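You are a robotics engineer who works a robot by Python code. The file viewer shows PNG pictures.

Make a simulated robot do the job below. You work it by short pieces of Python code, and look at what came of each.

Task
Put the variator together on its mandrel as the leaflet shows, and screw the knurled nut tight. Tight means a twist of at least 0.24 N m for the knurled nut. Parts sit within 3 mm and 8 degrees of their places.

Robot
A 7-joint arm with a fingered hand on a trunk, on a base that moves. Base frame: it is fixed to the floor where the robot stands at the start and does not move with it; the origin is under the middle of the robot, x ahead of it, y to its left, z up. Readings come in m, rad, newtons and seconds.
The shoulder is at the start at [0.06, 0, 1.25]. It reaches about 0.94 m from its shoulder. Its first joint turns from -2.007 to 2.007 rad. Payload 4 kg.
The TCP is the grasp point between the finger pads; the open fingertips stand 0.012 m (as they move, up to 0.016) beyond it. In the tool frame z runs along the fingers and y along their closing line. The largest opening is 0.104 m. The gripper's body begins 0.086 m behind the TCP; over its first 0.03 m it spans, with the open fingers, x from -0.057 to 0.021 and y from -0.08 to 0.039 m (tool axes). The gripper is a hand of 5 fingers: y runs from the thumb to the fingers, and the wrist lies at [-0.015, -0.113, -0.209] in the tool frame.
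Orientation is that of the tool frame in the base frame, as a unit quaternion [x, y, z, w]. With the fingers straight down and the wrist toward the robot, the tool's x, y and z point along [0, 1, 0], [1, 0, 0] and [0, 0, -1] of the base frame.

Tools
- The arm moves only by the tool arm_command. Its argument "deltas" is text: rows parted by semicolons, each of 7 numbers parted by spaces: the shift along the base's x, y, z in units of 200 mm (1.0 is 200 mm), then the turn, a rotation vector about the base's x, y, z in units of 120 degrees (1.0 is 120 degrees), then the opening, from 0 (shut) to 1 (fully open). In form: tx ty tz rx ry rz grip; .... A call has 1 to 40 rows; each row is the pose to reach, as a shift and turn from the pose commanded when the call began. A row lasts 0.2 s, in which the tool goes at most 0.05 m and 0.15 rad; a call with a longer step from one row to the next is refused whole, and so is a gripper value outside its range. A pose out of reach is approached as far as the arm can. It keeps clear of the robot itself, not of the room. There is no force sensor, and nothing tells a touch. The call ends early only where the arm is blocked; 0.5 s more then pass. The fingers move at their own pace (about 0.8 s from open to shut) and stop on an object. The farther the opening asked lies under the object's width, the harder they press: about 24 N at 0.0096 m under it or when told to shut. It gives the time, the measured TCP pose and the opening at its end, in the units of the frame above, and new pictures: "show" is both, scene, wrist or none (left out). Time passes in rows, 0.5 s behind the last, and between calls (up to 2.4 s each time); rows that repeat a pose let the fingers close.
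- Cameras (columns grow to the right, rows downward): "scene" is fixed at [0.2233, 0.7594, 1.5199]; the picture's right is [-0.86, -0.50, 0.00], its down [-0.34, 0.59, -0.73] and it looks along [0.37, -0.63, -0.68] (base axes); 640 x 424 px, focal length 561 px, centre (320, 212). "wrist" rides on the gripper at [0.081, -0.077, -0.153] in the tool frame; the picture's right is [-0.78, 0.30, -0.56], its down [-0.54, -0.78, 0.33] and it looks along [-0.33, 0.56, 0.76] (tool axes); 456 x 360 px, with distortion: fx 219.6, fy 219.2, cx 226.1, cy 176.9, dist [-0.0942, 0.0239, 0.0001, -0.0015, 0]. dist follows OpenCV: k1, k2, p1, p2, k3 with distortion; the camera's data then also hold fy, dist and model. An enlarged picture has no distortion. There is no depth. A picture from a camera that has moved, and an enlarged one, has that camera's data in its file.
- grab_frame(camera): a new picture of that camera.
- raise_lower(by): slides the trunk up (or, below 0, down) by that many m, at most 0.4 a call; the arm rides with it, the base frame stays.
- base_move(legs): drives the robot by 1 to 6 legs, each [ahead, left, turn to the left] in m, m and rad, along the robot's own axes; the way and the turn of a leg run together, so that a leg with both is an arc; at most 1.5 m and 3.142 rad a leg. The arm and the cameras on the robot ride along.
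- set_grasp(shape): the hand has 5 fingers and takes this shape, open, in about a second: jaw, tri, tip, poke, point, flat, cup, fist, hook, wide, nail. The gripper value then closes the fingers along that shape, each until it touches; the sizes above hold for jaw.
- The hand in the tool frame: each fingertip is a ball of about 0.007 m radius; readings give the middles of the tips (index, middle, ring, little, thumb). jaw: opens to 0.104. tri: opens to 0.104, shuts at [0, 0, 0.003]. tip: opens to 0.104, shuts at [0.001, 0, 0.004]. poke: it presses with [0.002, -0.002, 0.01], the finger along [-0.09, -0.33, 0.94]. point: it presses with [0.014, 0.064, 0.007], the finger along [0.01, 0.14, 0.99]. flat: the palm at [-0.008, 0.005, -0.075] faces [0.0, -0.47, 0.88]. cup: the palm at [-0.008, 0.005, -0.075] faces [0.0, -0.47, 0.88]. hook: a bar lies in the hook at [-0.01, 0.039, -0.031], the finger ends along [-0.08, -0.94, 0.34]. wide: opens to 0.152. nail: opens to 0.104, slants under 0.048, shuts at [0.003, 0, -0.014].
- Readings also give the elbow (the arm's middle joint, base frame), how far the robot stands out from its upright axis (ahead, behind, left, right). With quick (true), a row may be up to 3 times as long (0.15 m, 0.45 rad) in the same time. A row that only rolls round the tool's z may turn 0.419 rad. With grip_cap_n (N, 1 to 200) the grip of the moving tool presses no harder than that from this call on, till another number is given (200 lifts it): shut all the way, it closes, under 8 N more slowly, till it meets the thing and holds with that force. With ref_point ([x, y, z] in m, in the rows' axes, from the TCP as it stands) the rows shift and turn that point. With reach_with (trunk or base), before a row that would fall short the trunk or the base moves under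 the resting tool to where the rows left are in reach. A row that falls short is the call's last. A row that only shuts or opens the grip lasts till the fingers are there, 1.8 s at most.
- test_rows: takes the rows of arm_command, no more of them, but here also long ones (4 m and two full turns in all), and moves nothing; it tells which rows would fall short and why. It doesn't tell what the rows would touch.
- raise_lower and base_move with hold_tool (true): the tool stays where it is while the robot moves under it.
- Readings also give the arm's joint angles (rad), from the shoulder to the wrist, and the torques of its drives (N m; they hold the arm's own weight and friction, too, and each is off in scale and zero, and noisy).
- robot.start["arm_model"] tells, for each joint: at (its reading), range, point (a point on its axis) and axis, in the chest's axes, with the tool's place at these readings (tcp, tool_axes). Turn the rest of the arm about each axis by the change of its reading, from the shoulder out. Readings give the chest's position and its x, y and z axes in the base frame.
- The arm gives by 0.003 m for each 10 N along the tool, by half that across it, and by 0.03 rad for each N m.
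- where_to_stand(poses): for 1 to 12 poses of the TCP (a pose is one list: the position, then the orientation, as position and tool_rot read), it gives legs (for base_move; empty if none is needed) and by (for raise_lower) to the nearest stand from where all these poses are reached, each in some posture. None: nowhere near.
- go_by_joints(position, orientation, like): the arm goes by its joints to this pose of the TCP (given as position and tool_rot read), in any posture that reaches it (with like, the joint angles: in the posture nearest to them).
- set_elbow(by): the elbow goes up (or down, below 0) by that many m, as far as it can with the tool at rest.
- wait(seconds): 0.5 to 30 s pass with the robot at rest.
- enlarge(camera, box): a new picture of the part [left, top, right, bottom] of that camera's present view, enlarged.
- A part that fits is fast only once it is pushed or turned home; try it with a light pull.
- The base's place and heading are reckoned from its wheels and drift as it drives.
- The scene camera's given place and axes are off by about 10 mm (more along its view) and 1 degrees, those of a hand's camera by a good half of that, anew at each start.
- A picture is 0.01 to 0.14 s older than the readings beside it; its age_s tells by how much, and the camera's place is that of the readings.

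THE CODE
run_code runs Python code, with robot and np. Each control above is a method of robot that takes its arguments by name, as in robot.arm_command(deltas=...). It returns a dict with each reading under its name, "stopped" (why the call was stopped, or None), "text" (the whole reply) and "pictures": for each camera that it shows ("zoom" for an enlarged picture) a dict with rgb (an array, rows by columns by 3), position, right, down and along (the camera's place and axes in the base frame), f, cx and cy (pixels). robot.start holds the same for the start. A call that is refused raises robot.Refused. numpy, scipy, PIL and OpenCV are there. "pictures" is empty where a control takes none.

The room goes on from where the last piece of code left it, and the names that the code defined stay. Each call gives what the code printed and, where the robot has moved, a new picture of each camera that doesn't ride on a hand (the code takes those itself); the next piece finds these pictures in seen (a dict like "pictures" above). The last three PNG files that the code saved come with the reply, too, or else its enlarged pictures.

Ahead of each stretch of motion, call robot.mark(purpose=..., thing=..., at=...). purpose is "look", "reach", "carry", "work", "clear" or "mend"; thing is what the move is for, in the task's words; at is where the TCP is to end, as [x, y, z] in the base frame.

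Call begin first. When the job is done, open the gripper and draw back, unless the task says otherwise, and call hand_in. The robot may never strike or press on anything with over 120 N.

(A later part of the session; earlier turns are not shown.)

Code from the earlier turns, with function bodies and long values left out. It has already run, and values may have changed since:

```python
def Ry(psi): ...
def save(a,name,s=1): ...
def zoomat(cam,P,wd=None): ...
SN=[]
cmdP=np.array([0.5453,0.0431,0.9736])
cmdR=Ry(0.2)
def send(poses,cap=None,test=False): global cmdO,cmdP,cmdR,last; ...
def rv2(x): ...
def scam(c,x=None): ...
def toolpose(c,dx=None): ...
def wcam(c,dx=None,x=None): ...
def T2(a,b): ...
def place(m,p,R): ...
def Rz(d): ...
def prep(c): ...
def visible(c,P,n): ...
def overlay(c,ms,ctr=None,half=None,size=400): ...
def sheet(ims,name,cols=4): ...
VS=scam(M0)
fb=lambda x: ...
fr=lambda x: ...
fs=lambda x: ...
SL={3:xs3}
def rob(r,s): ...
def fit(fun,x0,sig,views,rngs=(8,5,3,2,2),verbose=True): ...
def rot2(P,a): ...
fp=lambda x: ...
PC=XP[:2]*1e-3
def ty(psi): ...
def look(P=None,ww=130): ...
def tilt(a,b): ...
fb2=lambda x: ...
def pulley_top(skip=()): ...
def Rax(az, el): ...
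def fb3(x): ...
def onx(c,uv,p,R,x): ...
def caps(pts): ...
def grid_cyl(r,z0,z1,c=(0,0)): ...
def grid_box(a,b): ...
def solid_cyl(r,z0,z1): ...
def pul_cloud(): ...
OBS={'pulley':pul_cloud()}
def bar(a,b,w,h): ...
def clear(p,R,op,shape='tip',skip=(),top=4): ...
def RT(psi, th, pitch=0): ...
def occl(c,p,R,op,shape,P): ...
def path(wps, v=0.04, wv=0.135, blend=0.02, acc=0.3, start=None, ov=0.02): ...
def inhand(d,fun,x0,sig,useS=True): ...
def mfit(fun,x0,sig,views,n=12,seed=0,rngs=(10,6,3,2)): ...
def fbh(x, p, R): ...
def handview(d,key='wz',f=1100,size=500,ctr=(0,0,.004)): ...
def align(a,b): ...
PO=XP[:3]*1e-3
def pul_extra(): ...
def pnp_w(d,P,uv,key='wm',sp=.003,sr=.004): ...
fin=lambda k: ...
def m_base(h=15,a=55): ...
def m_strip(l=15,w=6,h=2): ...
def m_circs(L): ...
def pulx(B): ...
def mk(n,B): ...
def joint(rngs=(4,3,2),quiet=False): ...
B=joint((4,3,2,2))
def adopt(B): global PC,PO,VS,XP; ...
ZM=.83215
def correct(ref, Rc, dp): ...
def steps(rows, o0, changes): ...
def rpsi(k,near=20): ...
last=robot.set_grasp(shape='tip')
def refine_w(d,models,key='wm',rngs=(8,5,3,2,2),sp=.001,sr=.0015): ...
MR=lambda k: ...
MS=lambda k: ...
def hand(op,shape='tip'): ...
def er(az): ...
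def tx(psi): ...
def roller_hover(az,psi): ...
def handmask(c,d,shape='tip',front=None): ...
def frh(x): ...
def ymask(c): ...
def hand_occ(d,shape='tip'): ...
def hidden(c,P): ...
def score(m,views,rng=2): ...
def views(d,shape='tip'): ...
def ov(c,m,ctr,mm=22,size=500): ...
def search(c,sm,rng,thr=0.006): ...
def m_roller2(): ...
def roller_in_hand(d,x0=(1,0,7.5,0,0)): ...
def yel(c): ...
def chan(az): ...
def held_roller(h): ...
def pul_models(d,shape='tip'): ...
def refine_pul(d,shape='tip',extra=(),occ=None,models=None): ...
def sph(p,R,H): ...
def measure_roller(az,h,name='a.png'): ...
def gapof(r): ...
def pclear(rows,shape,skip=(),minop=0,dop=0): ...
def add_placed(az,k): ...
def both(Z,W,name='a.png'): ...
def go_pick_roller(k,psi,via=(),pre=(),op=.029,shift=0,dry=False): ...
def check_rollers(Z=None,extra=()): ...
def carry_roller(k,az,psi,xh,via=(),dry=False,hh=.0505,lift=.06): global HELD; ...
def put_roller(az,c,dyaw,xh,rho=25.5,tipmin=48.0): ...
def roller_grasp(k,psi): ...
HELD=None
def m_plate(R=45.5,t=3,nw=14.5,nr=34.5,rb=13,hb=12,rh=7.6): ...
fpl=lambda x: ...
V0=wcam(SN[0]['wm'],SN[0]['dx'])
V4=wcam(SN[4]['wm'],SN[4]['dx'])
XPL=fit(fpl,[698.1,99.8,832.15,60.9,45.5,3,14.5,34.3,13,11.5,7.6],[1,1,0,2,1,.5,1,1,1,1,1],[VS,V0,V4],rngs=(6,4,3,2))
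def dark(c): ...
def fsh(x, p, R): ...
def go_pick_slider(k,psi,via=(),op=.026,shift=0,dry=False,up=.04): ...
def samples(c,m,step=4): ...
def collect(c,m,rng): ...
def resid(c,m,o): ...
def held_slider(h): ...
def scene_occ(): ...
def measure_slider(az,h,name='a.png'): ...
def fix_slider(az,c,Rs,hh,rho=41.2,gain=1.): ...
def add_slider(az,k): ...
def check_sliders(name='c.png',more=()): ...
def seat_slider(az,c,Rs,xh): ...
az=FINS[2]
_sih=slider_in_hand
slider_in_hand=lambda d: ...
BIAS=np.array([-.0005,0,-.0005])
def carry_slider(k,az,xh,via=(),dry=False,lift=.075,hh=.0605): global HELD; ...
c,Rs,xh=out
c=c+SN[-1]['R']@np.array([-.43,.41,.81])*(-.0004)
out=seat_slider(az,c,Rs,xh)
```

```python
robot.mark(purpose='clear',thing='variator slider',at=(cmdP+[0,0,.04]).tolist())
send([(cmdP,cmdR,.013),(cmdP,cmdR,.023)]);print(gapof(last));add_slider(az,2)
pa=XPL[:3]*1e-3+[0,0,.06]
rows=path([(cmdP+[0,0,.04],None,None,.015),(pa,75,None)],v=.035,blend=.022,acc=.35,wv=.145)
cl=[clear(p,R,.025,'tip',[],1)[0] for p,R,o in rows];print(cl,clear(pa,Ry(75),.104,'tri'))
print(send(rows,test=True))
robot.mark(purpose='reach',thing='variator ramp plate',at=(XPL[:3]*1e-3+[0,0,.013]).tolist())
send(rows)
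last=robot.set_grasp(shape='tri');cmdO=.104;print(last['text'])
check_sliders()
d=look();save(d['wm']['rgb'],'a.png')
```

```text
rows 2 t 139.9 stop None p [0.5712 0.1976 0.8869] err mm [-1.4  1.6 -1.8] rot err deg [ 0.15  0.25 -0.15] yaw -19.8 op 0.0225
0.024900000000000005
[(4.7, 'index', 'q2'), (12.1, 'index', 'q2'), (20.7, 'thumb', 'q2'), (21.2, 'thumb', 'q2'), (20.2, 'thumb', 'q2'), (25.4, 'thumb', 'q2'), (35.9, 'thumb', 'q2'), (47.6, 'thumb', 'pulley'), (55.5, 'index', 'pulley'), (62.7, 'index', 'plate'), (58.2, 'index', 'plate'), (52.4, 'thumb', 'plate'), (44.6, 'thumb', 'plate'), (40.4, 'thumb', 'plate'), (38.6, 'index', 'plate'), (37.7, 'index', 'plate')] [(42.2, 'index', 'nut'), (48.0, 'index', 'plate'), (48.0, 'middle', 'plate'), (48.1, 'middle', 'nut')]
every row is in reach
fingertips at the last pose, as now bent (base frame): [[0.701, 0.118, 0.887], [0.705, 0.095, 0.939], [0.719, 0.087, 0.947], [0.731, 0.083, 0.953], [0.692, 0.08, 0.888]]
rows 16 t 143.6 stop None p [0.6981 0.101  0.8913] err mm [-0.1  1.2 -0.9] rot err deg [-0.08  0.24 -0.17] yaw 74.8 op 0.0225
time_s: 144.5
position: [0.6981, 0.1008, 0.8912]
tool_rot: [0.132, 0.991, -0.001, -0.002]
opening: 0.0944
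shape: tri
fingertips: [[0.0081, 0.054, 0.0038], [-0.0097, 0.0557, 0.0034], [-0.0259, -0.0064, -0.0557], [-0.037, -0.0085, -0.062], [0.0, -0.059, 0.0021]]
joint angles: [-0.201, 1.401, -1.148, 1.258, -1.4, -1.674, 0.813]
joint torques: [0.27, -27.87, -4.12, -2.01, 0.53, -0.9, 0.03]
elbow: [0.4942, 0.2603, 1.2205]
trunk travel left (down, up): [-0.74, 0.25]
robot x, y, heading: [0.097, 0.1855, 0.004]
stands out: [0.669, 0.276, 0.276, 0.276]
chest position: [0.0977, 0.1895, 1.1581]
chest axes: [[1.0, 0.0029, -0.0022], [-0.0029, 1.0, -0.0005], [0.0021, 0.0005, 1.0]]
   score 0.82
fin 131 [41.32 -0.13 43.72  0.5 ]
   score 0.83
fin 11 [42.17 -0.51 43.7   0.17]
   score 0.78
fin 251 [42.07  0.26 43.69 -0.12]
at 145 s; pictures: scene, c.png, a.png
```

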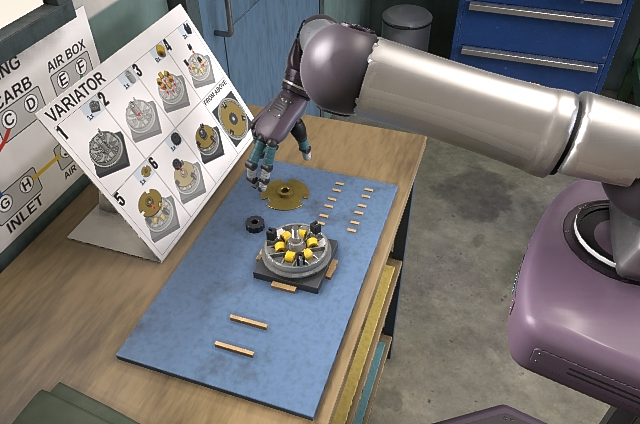

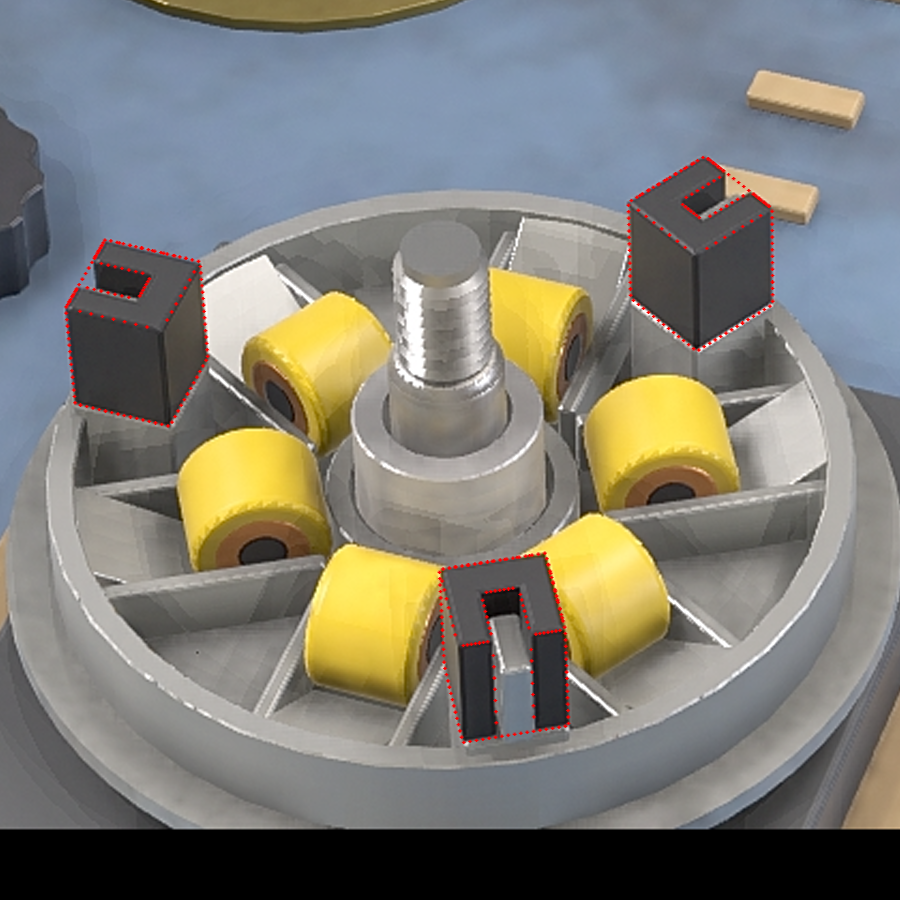

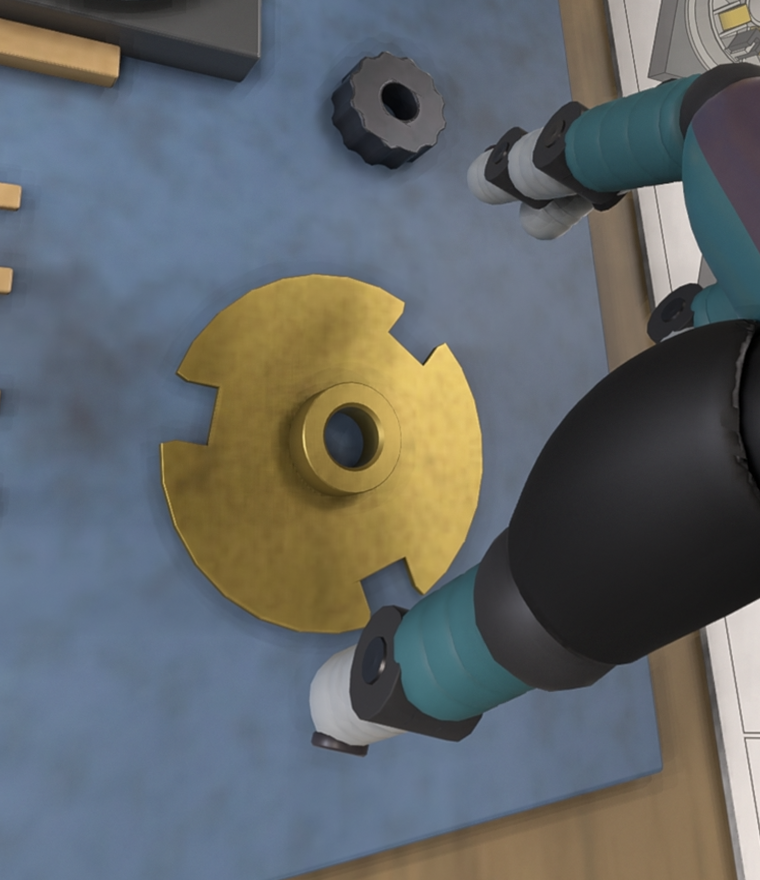

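```python
d['wm']['occ']=hand_occ(d,'tri')
refine_w(d,[fpl(XPL),place(m_circs([(6.1,0)]),B['nut']*1e-3,np.eye(3))],rngs=(6,4,3,2))
V5=wcam(d['wm'],d['dx'])
x=fit(fpl,XPL,[1,1,0,2,1,.5,1,1,1,1,1],[VS,V0,V4,V5],rngs=(3,2));print(x);XPL=x
b=d['p']-cmdP;psi=75
g=XPL[:3]*1e-3+[0,0,.0023+.0070+.0036]-.001*ty(psi)-b
Rg=(d['R']@cmdR.T).T@Ry(psi)
rows=steps(path([(g+[0,0,.014],Rg,None,.015),(g,Rg,None,.006)],blend=.005),.104,{0:.040})
send(rows+[(g,Rg,.040)]);print(last['fingertips'],last['joint torques'])
d=look();both(d['sz'],d['wz'])
```

```text
dx mm [0.95 0.01 0.39] deg [-0.01 -0.   -0.02] res [0.25, 0.49] tcp [0.6982 0.1007 0.8917] tcp-cmd mm [-0.04  0.87 -0.4 ] rot [-0.13  0.31 -0.04]
   res [(230, 0.26), (233, 0.25), (233, 0.25), (213, 0.23)]
[698.2557  99.8047 832.15    61.2298  45.7783   2.0429  14.4905  34.0676  13.7922  10.184    7.5672]
rows 7 t 146.7 stop None p [0.6967 0.0991 0.8464] err mm [-1.3  1.1  0.9] rot err deg [ 0.    0.41 -0.1 ] yaw 74.9 op 0.0392
[[0.0085, 0.0275, 0.004], [-0.0084, 0.0269, 0.0038], [-0.0252, -0.0068, -0.0541], [-0.0358, -0.0079, -0.0627], [0.0002, -0.0277, 0.0028]] [0.03, -25.82, -3.73, -1.15, 0.26, -0.2, 0.0]
at 147 s; pictures: scene, a.png
```

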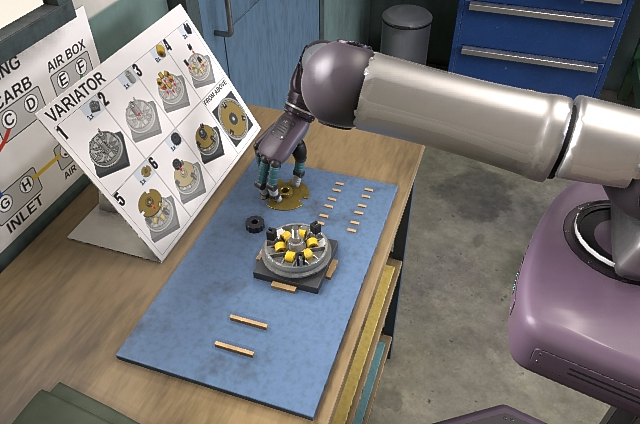

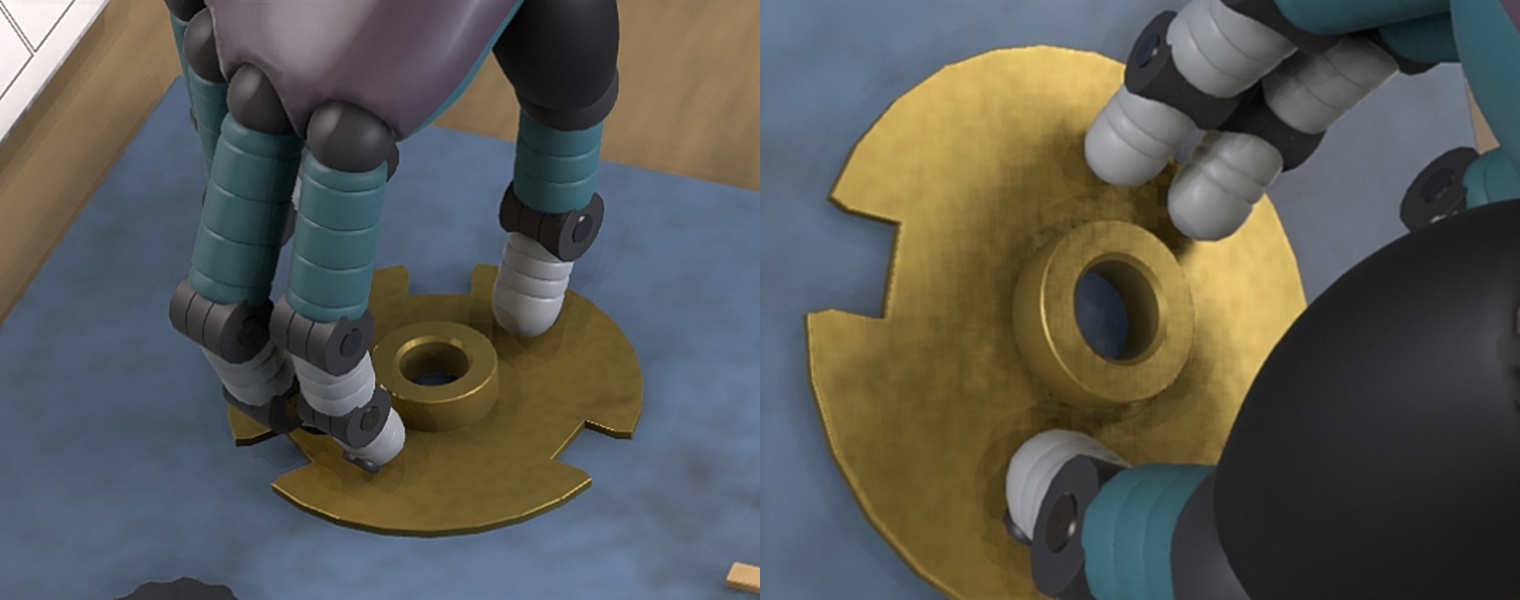

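```python
d['wm']['occ']=hand_occ(d,'tri')
refine_w(d,[fpl(XPL)],rngs=(6,4,3,2))
T=d['st']['tips'][[0,1,4]]@d['R'].T+d['p'];print('tip centres above the mat',(T[:,2]-ZM)*1e3,'boss in tool',(XPL[:3]*1e-3-d['p'])@d['R']*1e3)
```

```text
dx mm [ 0.16 -0.05  0.18] deg [-0.    0.01  0.  ] res [0.31] tcp [0.6977 0.0983 0.8467] tcp-cmd mm [-0.31  0.33  1.2 ] rot [-0.09  0.24 -0.14]
tip centres above the mat [10.5257 10.7422 11.6793] boss in tool [-0.1004  1.5734 14.5087]
at 147 s; pictures: none, as the robot has not moved
```

```python
def fplh(x,p,R): # plate in the tool frame: middle of its underside (mm), turn, tilts
    Rp=R@rv2(np.radians([x[4],x[5],0]))@Rz(x[3])@np.diag([1,-1,-1.]);c=p+R@x[:3]*1e-3
    return place(m_plate(*XPL[4:]),c,Rp),c,Rp
def plate_in_hand(d,x0,both_=False,n=3):
    p,R=toolpose(d['w'],d.get('dx'));o=hand_occ(d,'tri');c=wcam(d['wm'],d.get('dx'));c['occ']=o;vs=[c]
    if both_:s=scam(d['sz']);s['occ']=o;vs.append(s)
    x=mfit(lambda x:fplh(x,p,R)[0],x0,[1,1,1,1.5,1,1],vs,n=n,rngs=(8,5,3,2));return x,vs
R1=cmdR@rv2([np.radians(-1.0),0,0]);print((R1@[0,-.02,0])[2]*1e3)
p1=cmdP+[0,0,-.0008]+.0004*ty(75)
send([(p1,R1,.040),(p1,R1,0)],cap=6);print(last['fingertips'],last['joint torques'])
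d=look();xp1,vs=plate_in_hand(d,[0,1.2,13.8,75+90-61.23,0,0]);print(xp1)
robot.mark(purpose='carry',thing='variator ramp plate',at=(PO+[0,0,.066]).tolist())
send(path([(cmdP+[0,0,.010],None,0,.004)]));print(last['fingertips'],last['joint torques'])
d=look();xp2,vs=plate_in_hand(d,xp1);print(xp2);both(d['sz'],d['wz'])
```

```text
-0.4204026853107975
rows 2 t 147.8 stop None p [0.6967 0.0979 0.8469] err mm [-1.4 -0.5  2.2] rot err deg [-0.47  0.03 -0.22] yaw 74.8 op 0.0265
[[0.0087, 0.0191, 0.0044], [-0.0091, 0.0185, 0.0043], [-0.0252, -0.0068, -0.0541], [-0.0358, -0.0079, -0.0627], [0.0001, -0.0266, 0.0031]] [-0.24, -23.68, -2.6, -0.86, 0.24, -0.02, -0.08]
   score 0.71
[  0.0741   1.8134  15.2427 103.7629   0.4184   0.2532]
rows 3 t 149.0 stop None p [0.6972 0.0978 0.8534] err mm [-0.9 -0.6 -1.3] rot err deg [-0.02 -0.03 -0.1 ] yaw 74.9 op 0.02
[[0.0078, 0.0174, 0.0026], [-0.0091, 0.0158, 0.0026], [-0.0248, -0.007, -0.0596], [-0.0362, -0.0079, -0.0645], [0.0009, -0.0112, 0.0013]] [0.61, -28.13, -4.14, -1.45, 0.38, -0.89, 0.07]
   score 0.50
[  1.6942   1.4977  17.5417 109.5298   3.5444  -3.7208]
at 150 s; pictures: scene, a.png
```

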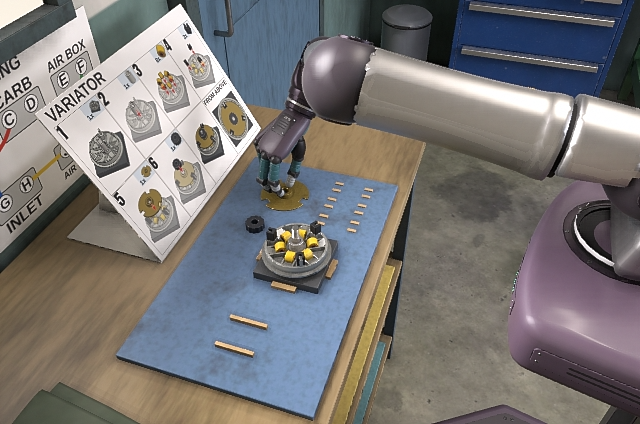

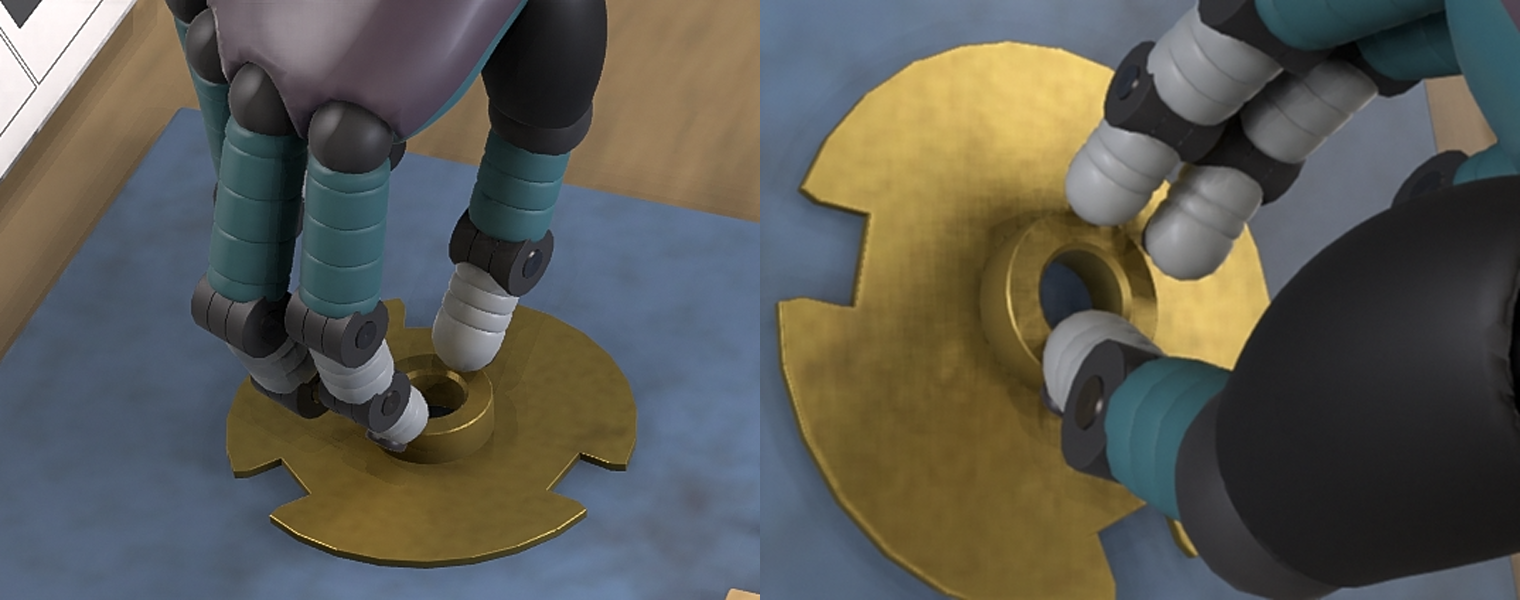

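```python
o=hand_occ(d,'tri');s=scam(d['sz']);s['occ']=o;w=wcam(d['wm']);w['occ']=o
f=lambda x:place(m_plate(*XPL[4:]),x[:3]*1e-3,tilt(x[4],x[5])@Rz(x[3]))
x=mfit(f,[*XPL[:2],833,59,0,0],[1.5,1.5,1.5,3,2,2],[s,w],n=8,rngs=(8,5,3,2));print(x)
x2=mfit(f,[*XPL[:2],832.15,59,0,0],[1.5,1.5,0,3,0,0],[s],n=5,rngs=(8,5,3,2));print(x2)
sheet([overlay(s,f(x),size=600),overlay(w,f(x),size=600),overlay(s,f(x2),size=600)],'a.png',3)
both(SN[-2]['sz'],SN[-2]['wz'],'b.png')
```

```text
score 0.63
[697.8168 101.3664 832.2769  61.4313   0.2693  -0.0845]
   score 0.82
[698.0707 101.2185 832.15    61.3177   0.       0.    ]
at 150 s; pictures: a.png, b.png
```

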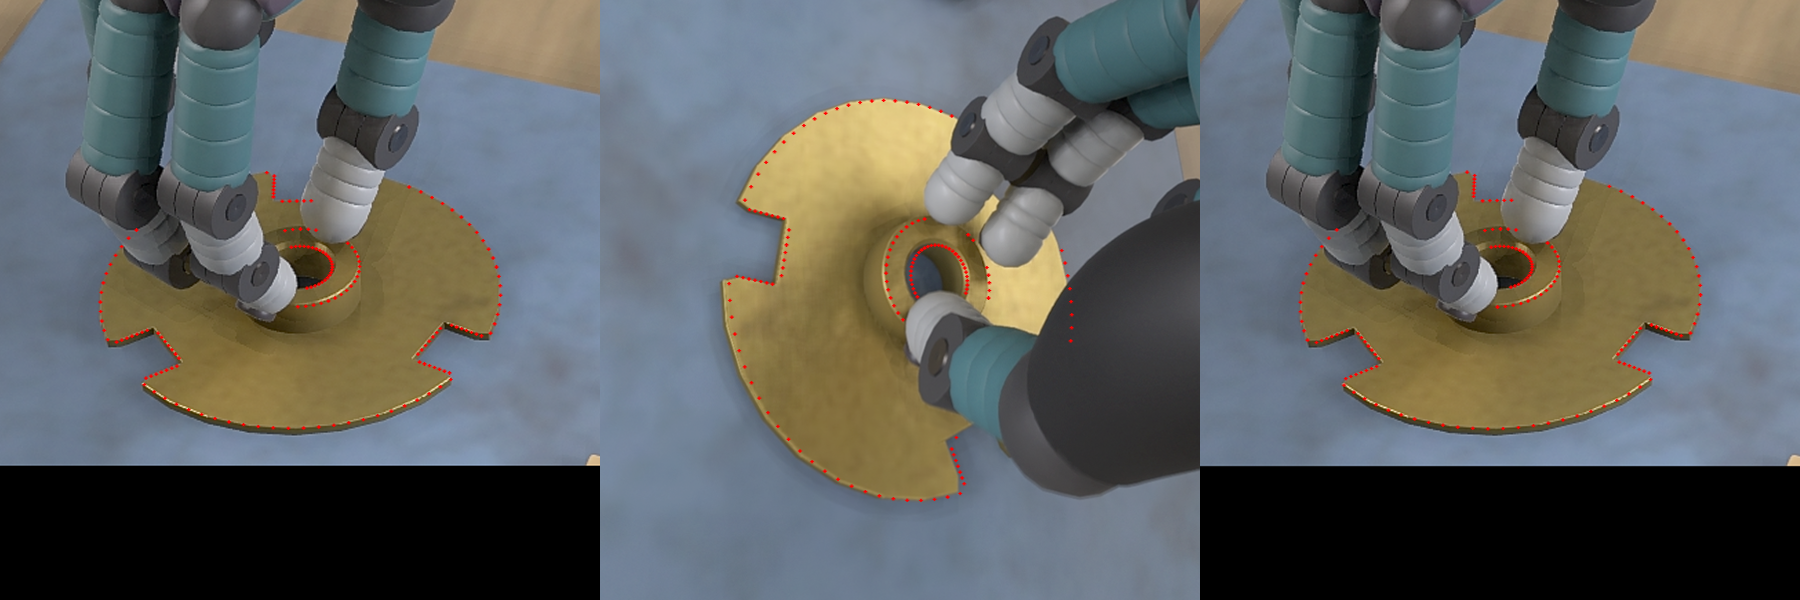

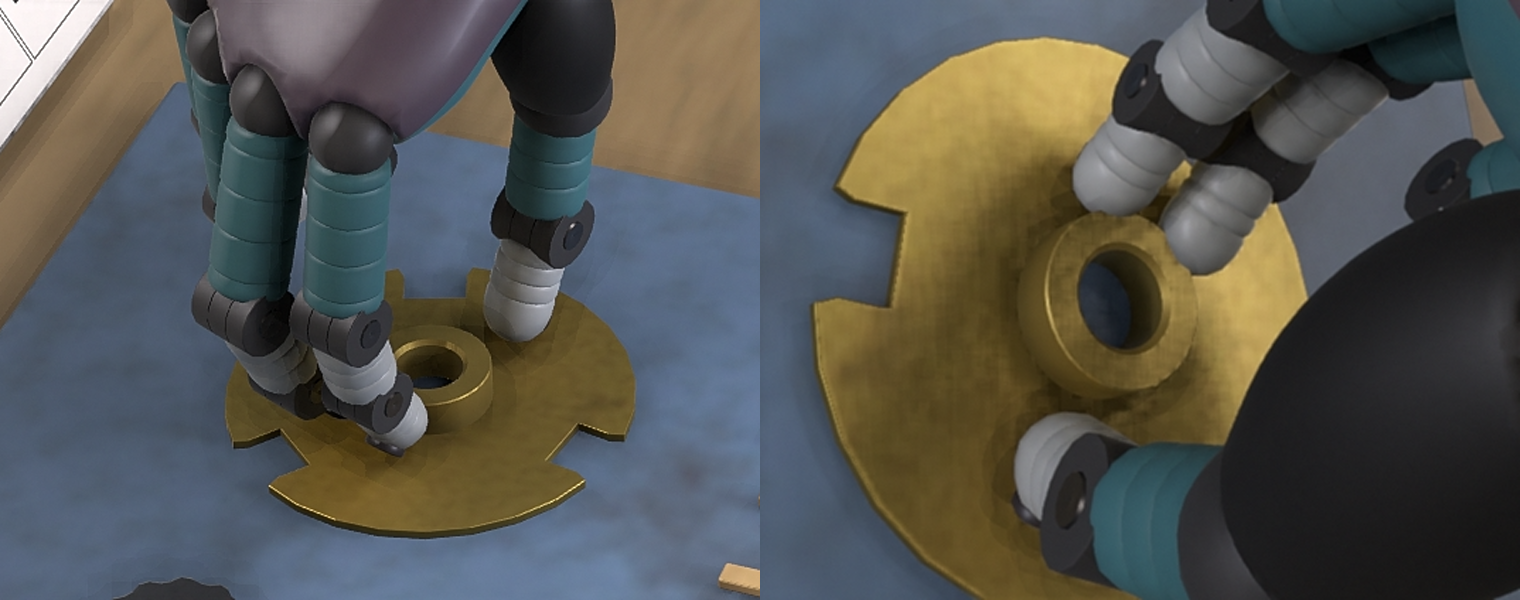

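```python
XPL[:2]=x2[:2];XPL[3]=x2[3]
robot.mark(purpose='mend',thing='variator ramp plate',at=(XPL[:3]*1e-3+[0,0,.015]).tolist())
p1=np.r_[XPL[:2]*1e-3,.852]-.0010*ty(75)-np.array([-.0003,.0003,0])
send([(cmdP,cmdR,.029),(p1,cmdR,.029)]);print(last['fingertips'],gapof(last))
d=look();d['wm']['occ']=hand_occ(d,'tri');refine_w(d,[fpl(XPL)],rngs=(8,6,4,3,2))
T=d['st']['tips'][[0,1,4]]@d['R'].T+d['p'];print('tip centres above the mat',(T[:,2]-ZM)*1e3,'from axis',np.linalg.norm(T[:,:2]*1e3-XPL[:2],axis=1),'boss in tool',(XPL[:3]*1e-3-d['p'])@d['R']*1e3)
both(d['sz'],d['wz'])
```

```text
rows 2 t 151.0 stop None p [0.6977 0.1001 0.8514] err mm [-0.4  0.1 -0.6] rot err deg [-0.02 -0.03 -0.1 ] yaw 74.9 op 0.0302
[[0.0089, 0.0218, 0.0045], [-0.009, 0.0214, 0.0026], [-0.0252, -0.007, -0.0558], [-0.0373, -0.0085, -0.0617], [-0.0008, -0.023, 0.0035]] 0.0308
dx mm [-0.25  0.2  -0.44] deg [-0.    0.01 -0.  ] res [0.34] tcp [0.6973 0.0995 0.8519] tcp-cmd mm [-0.82 -0.5  -0.08] rot [-0.19 -0.12 -0.08]
tip centres above the mat [15.602  17.6288 15.8532] from axis [21.9763 21.3994 24.8412] boss in tool [-0.1445  1.5406 19.8015]
at 151 s; pictures: scene, a.png
```

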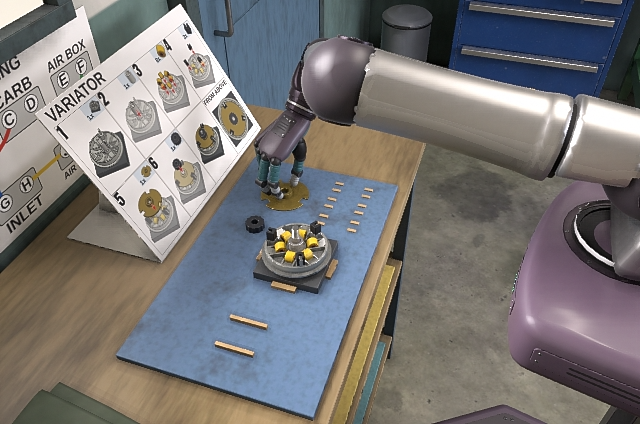

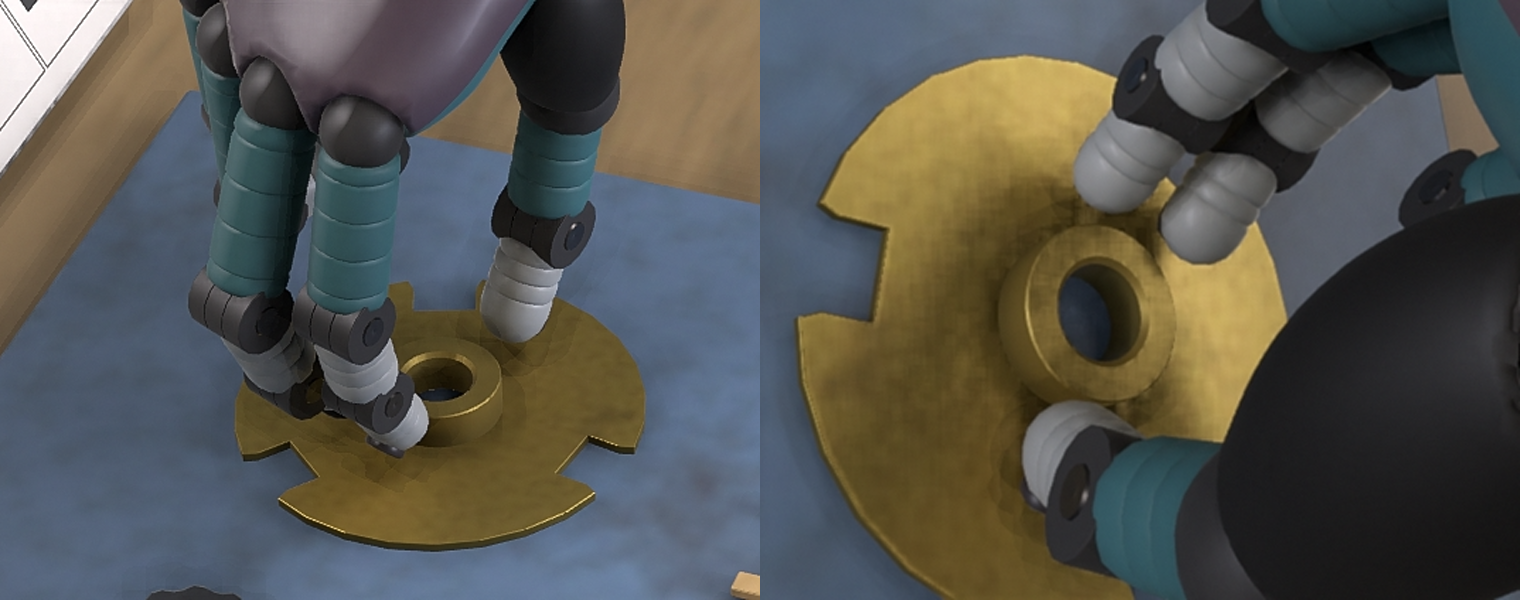

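```python
p1=cmdP+.0017*ty(75);p2=p1+[0,0,-.0055]
send([(p1,cmdR,.0255),(p1+[0,0,-.002],cmdR,.0255),(p1+[0,0,-.004],cmdR,.0255),(p2,cmdR,.0255),(p2,cmdR,.0255),(p2,cmdR,0)],cap=8);print(last['fingertips'],last['joint torques'])
d=look();d['wm']['occ']=hand_occ(d,'tri');xp1,vs=plate_in_hand(d,[0,0,15,103.7,0,0]);print(xp1)
T=d['st']['tips'][[0,1,4]]*1e3;print('tips over plate underside',xp1[2]-T[:,2],'from axis',np.linalg.norm(T[:,:2]-xp1[:2],axis=1))
both(d['sz'],d['wz'])
```

```text
rows 6 t 153.2 stop None p [0.6986 0.1004 0.8462] err mm [ 0.  -1.2 -0.3] rot err deg [-0.36  0.01 -0.1 ] yaw 74.9 op 0.0211
[[0.0091, 0.018, 0.0044], [-0.009, 0.0168, 0.0023], [-0.0244, -0.0074, -0.0612], [-0.0364, -0.0064, -0.0671], [0.0013, -0.0191, 0.0033]] [-1.01, -25.21, -2.64, -1.89, 0.57, -0.71, -0.01]
   score 0.70
[  0.3301   0.6938  15.2314 103.9062   0.5342   0.3069]
tips over plate underside [10.8314 12.9314 11.9314] from axis [19.4014 18.6135 19.8175]
at 153 s; pictures: scene, a.png
```

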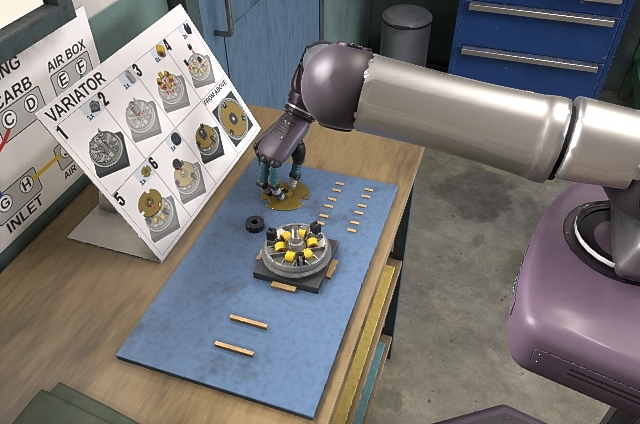

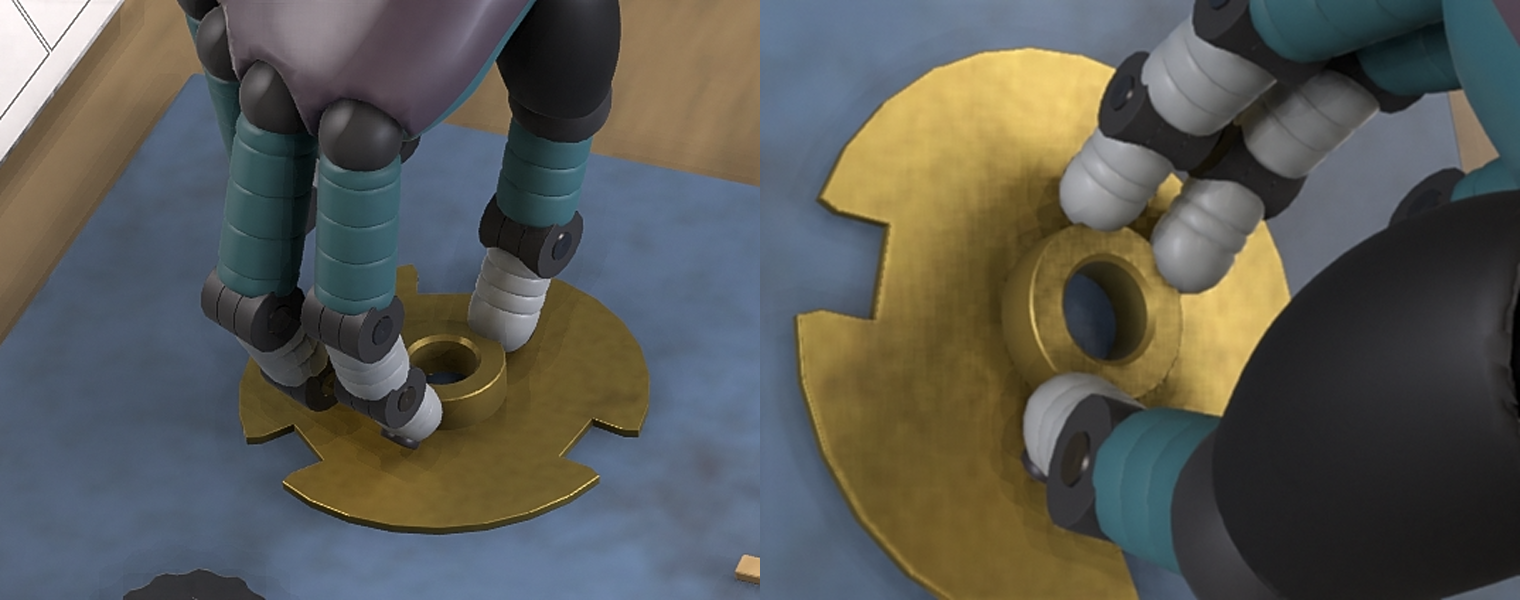

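```python
robot.mark(purpose='carry',thing='variator ramp plate',at=(PO+[0,0,.066]).tolist())
send(path([(cmdP+[0,0,.011],None,0,.003)]));print(last['fingertips'],last['joint torques'])
d=look();xp2,vs=plate_in_hand(d,xp1,n=6);print(xp2);both(d['sz'],d['wz'])
p,R=toolpose(d['w']);print(fplh(xp2,p,R)[1])
```

```text
rows 4 t 154.7 stop None p [0.6997 0.1013 0.8558] err mm [ 1.1 -0.3 -1.7] rot err deg [-0.15 -0.13 -0.22] yaw 74.8 op 0.0108
[[0.0083, 0.0132, 0.0035], [-0.0091, 0.011, 0.0024], [-0.0252, -0.0071, -0.0593], [-0.0364, -0.0082, -0.0646], [0.0002, -0.0097, 0.0016]] [0.41, -28.17, -4.11, -2.11, 0.51, -0.96, 0.07]
   score 0.30
[  2.2164  -0.7852  14.3651 101.4431   3.2375   1.35  ]
[0.6968 0.1014 0.8423]
at 155 s; pictures: scene, a.png
```

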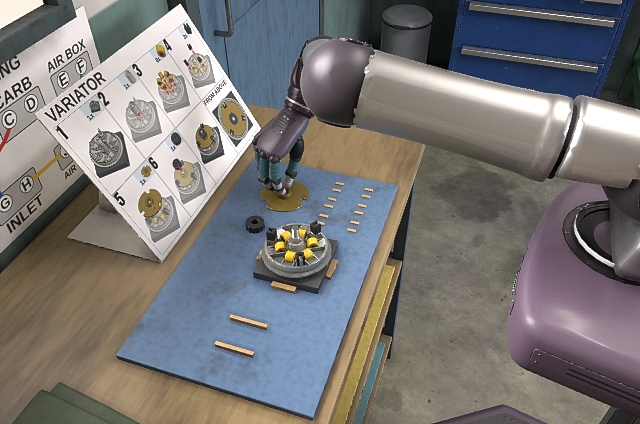

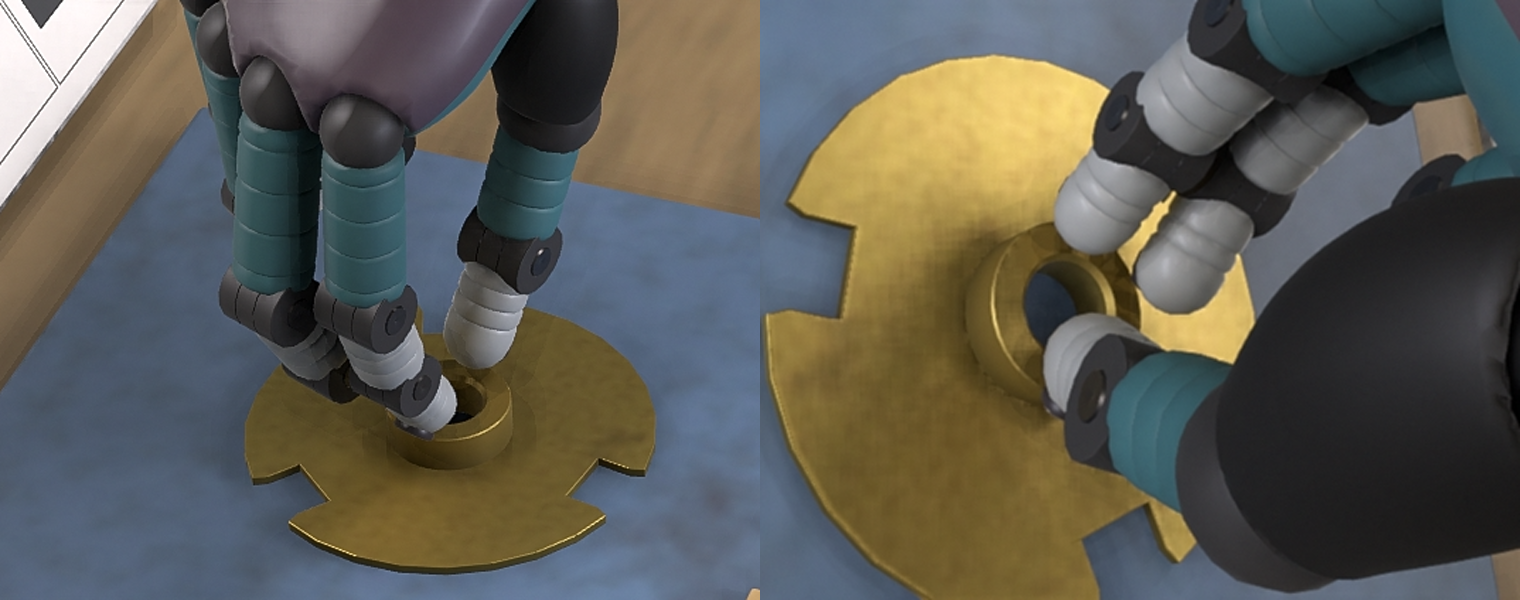

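```python
robot.mark(purpose='mend',thing='variator ramp plate',at=(XPL[:3]*1e-3+[0,0,.012]).tolist())
send([(cmdP+[0,0,.008],cmdR,.03)])
last=robot.set_grasp(shape='nail');cmdO=.104;print(last['fingertips'],last['opening'])
send([(cmdP+[0,0,-.003],cmdR,.036),(cmdP+[0,0,-.003],cmdR,.036),(cmdP+[0,0,-.003],cmdR,.036),(cmdP+[0,0,-.003],cmdR,.036)]);print(last['fingertips'],last['opening'])
d=look();d['w6']=zoomat('wrist',d['st']['p'],76)
save(d['sz']['rgb'],'a.png',2);save(d['w6']['rgb'],'b.png',2)
```

```text
rows 1 t 155.7 stop None p [0.6982 0.1012 0.8644] err mm [-0.4 -0.4 -1.1] rot err deg [-0.15 -0.13 -0.22] yaw 74.8 op 0.0276
[[0.0012, 0.0582, 0.0025], [-0.009, -0.0036, -0.0436], [-0.0256, -0.007, -0.0559], [-0.0358, -0.0088, -0.0615], [0.0, -0.0594, 0.0021]] 0.0908
rows 4 t 158.0 stop None p [0.6977 0.1011 0.8615] err mm [-0.9 -0.5 -1. ] rot err deg [-0.15 -0.13 -0.22] yaw 74.8 op 0.0358
[[0.0016, 0.024, -0.0136], [-0.0094, -0.0044, -0.0474], [-0.0256, -0.007, -0.0559], [-0.0362, -0.008, -0.0622], [0.0014, -0.0261, -0.0149]] 0.0358
at 158 s; pictures: scene, a.png, b.png
```

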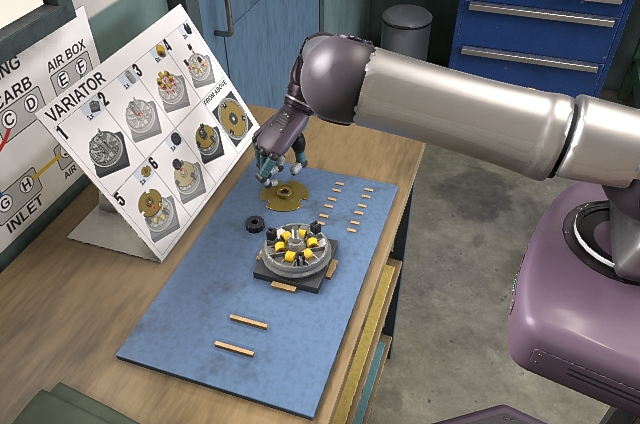

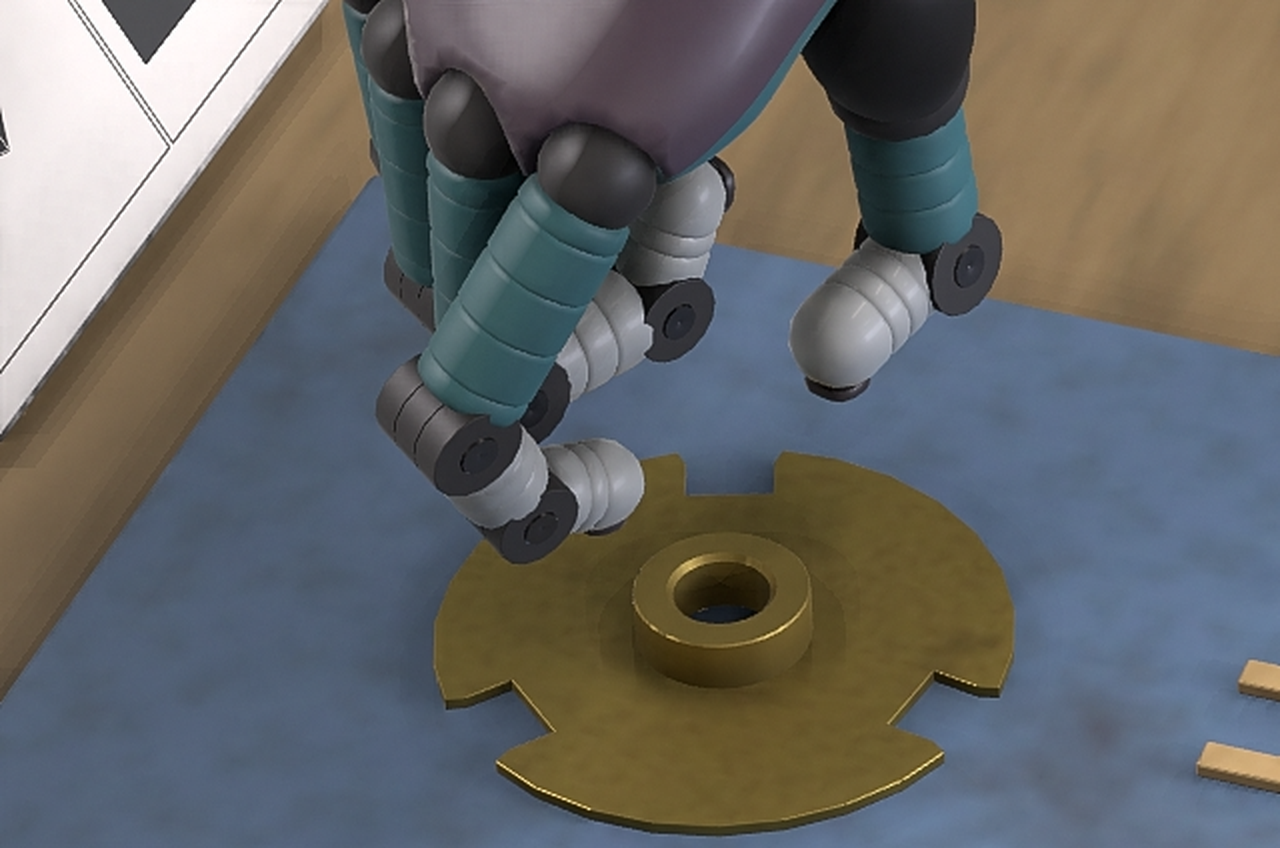

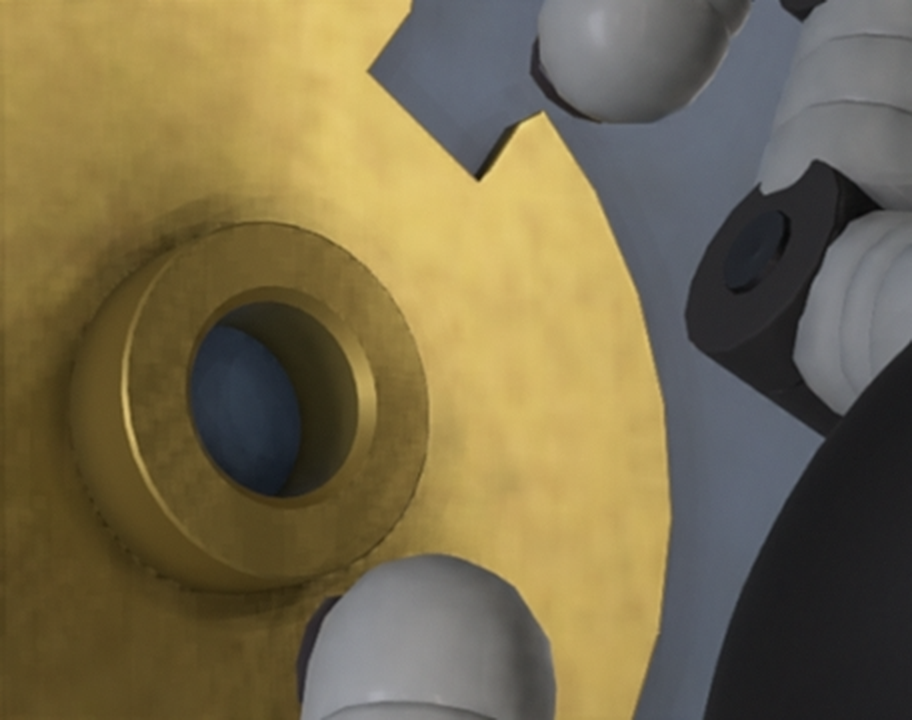

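```python
s=scam(d['sz']);s['occ']=hand_occ(d,'tip')
x2=mfit(f,[*XPL[:2],832.15,XPL[3],0,0],[1.5,1.5,0,3,0,0],[s],n=5,rngs=(8,5,3,2));print(x2);XPL[:2]=x2[:2];XPL[3]=x2[3]
psi=XPL[3]+36.5
R1=Ry(psi)@rv2([np.radians(-.9),0,0])
g=np.r_[XPL[:2]*1e-3,ZM+.0122+.0035]-.0003*ty(psi)-np.array([-.0005,-.0002,-.0003])
rows=steps(path([(g+[0,0,.008],R1,None),(g,R1,None,.005)],blend=.003,acc=.4),.104,{1:.072})
print(len(rows),send(rows+[(g+[0,0,.09],R1,.07),(np.r_[PC,.94],Ry(47),.07)][:0],test=True))
last=robot.set_grasp(shape='tri');cmdO=.104
robot.mark(purpose='mend',thing='variator ramp plate',at=g.tolist())
send(rows);print(last['fingertips'],last['joint torques'])
d=look();d['wm']['occ']=hand_occ(d,'tri');refine_w(d,[fpl(XPL)],rngs=(8,6,4,3,2))
T=d['st']['tips'][[0,1,4]]@d['R'].T+d['p'];print('tip centres above the mat',(T[:,2]-ZM)*1e3,'from axis',np.linalg.norm(T[:,:2]*1e3-XPL[:2],axis=1),'boss in tool',(XPL[:3]*1e-3-d['p'])@d['R']*1e3)
save(d['sz']['rgb'],'a.png',2);save(d['wm']['rgb'],'b.png',1.5)
```

```text
score 0.80
[697.4879 103.2615 832.15    61.5806   0.       0.    ]
7 every row is in reach
fingertips at the last pose, as now bent (base frame): [[0.692, 0.126, 0.862], [0.706, 0.1, 0.895], [0.723, 0.099, 0.903], [0.734, 0.099, 0.909], [0.7, 0.077, 0.862]]
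rows 7 t 160.9 stop None p [0.6967 0.1028 0.847 ] err mm [-1.3 -0.4 -1.1] rot err deg [-0.09 -0.07 -0.17] yaw 97.9 op 0.0732
[[0.0092, 0.0434, 0.004], [-0.0095, 0.0427, 0.0041], [-0.0248, -0.0075, -0.0546], [-0.0362, -0.008, -0.0622], [0.0002, -0.0443, 0.0031]] [0.09, -28.51, -3.33, -2.04, 0.47, -0.92, 0.08]
dx mm [ 0.02 -1.45 -0.08] deg [ 0.   -0.    0.03] res [0.27] tcp [0.6983 0.1035 0.847 ] tcp-cmd mm [ 0.29  0.33 -1.13] rot [ 0.01 -0.13 -0.12]
tip centres above the mat [11.5288 11.4611 11.0805] from axis [44.358  44.1063 44.1399] boss in tool [ 0.8952 -0.3435 14.8665]
at 161 s; pictures: scene, a.png, b.png
```

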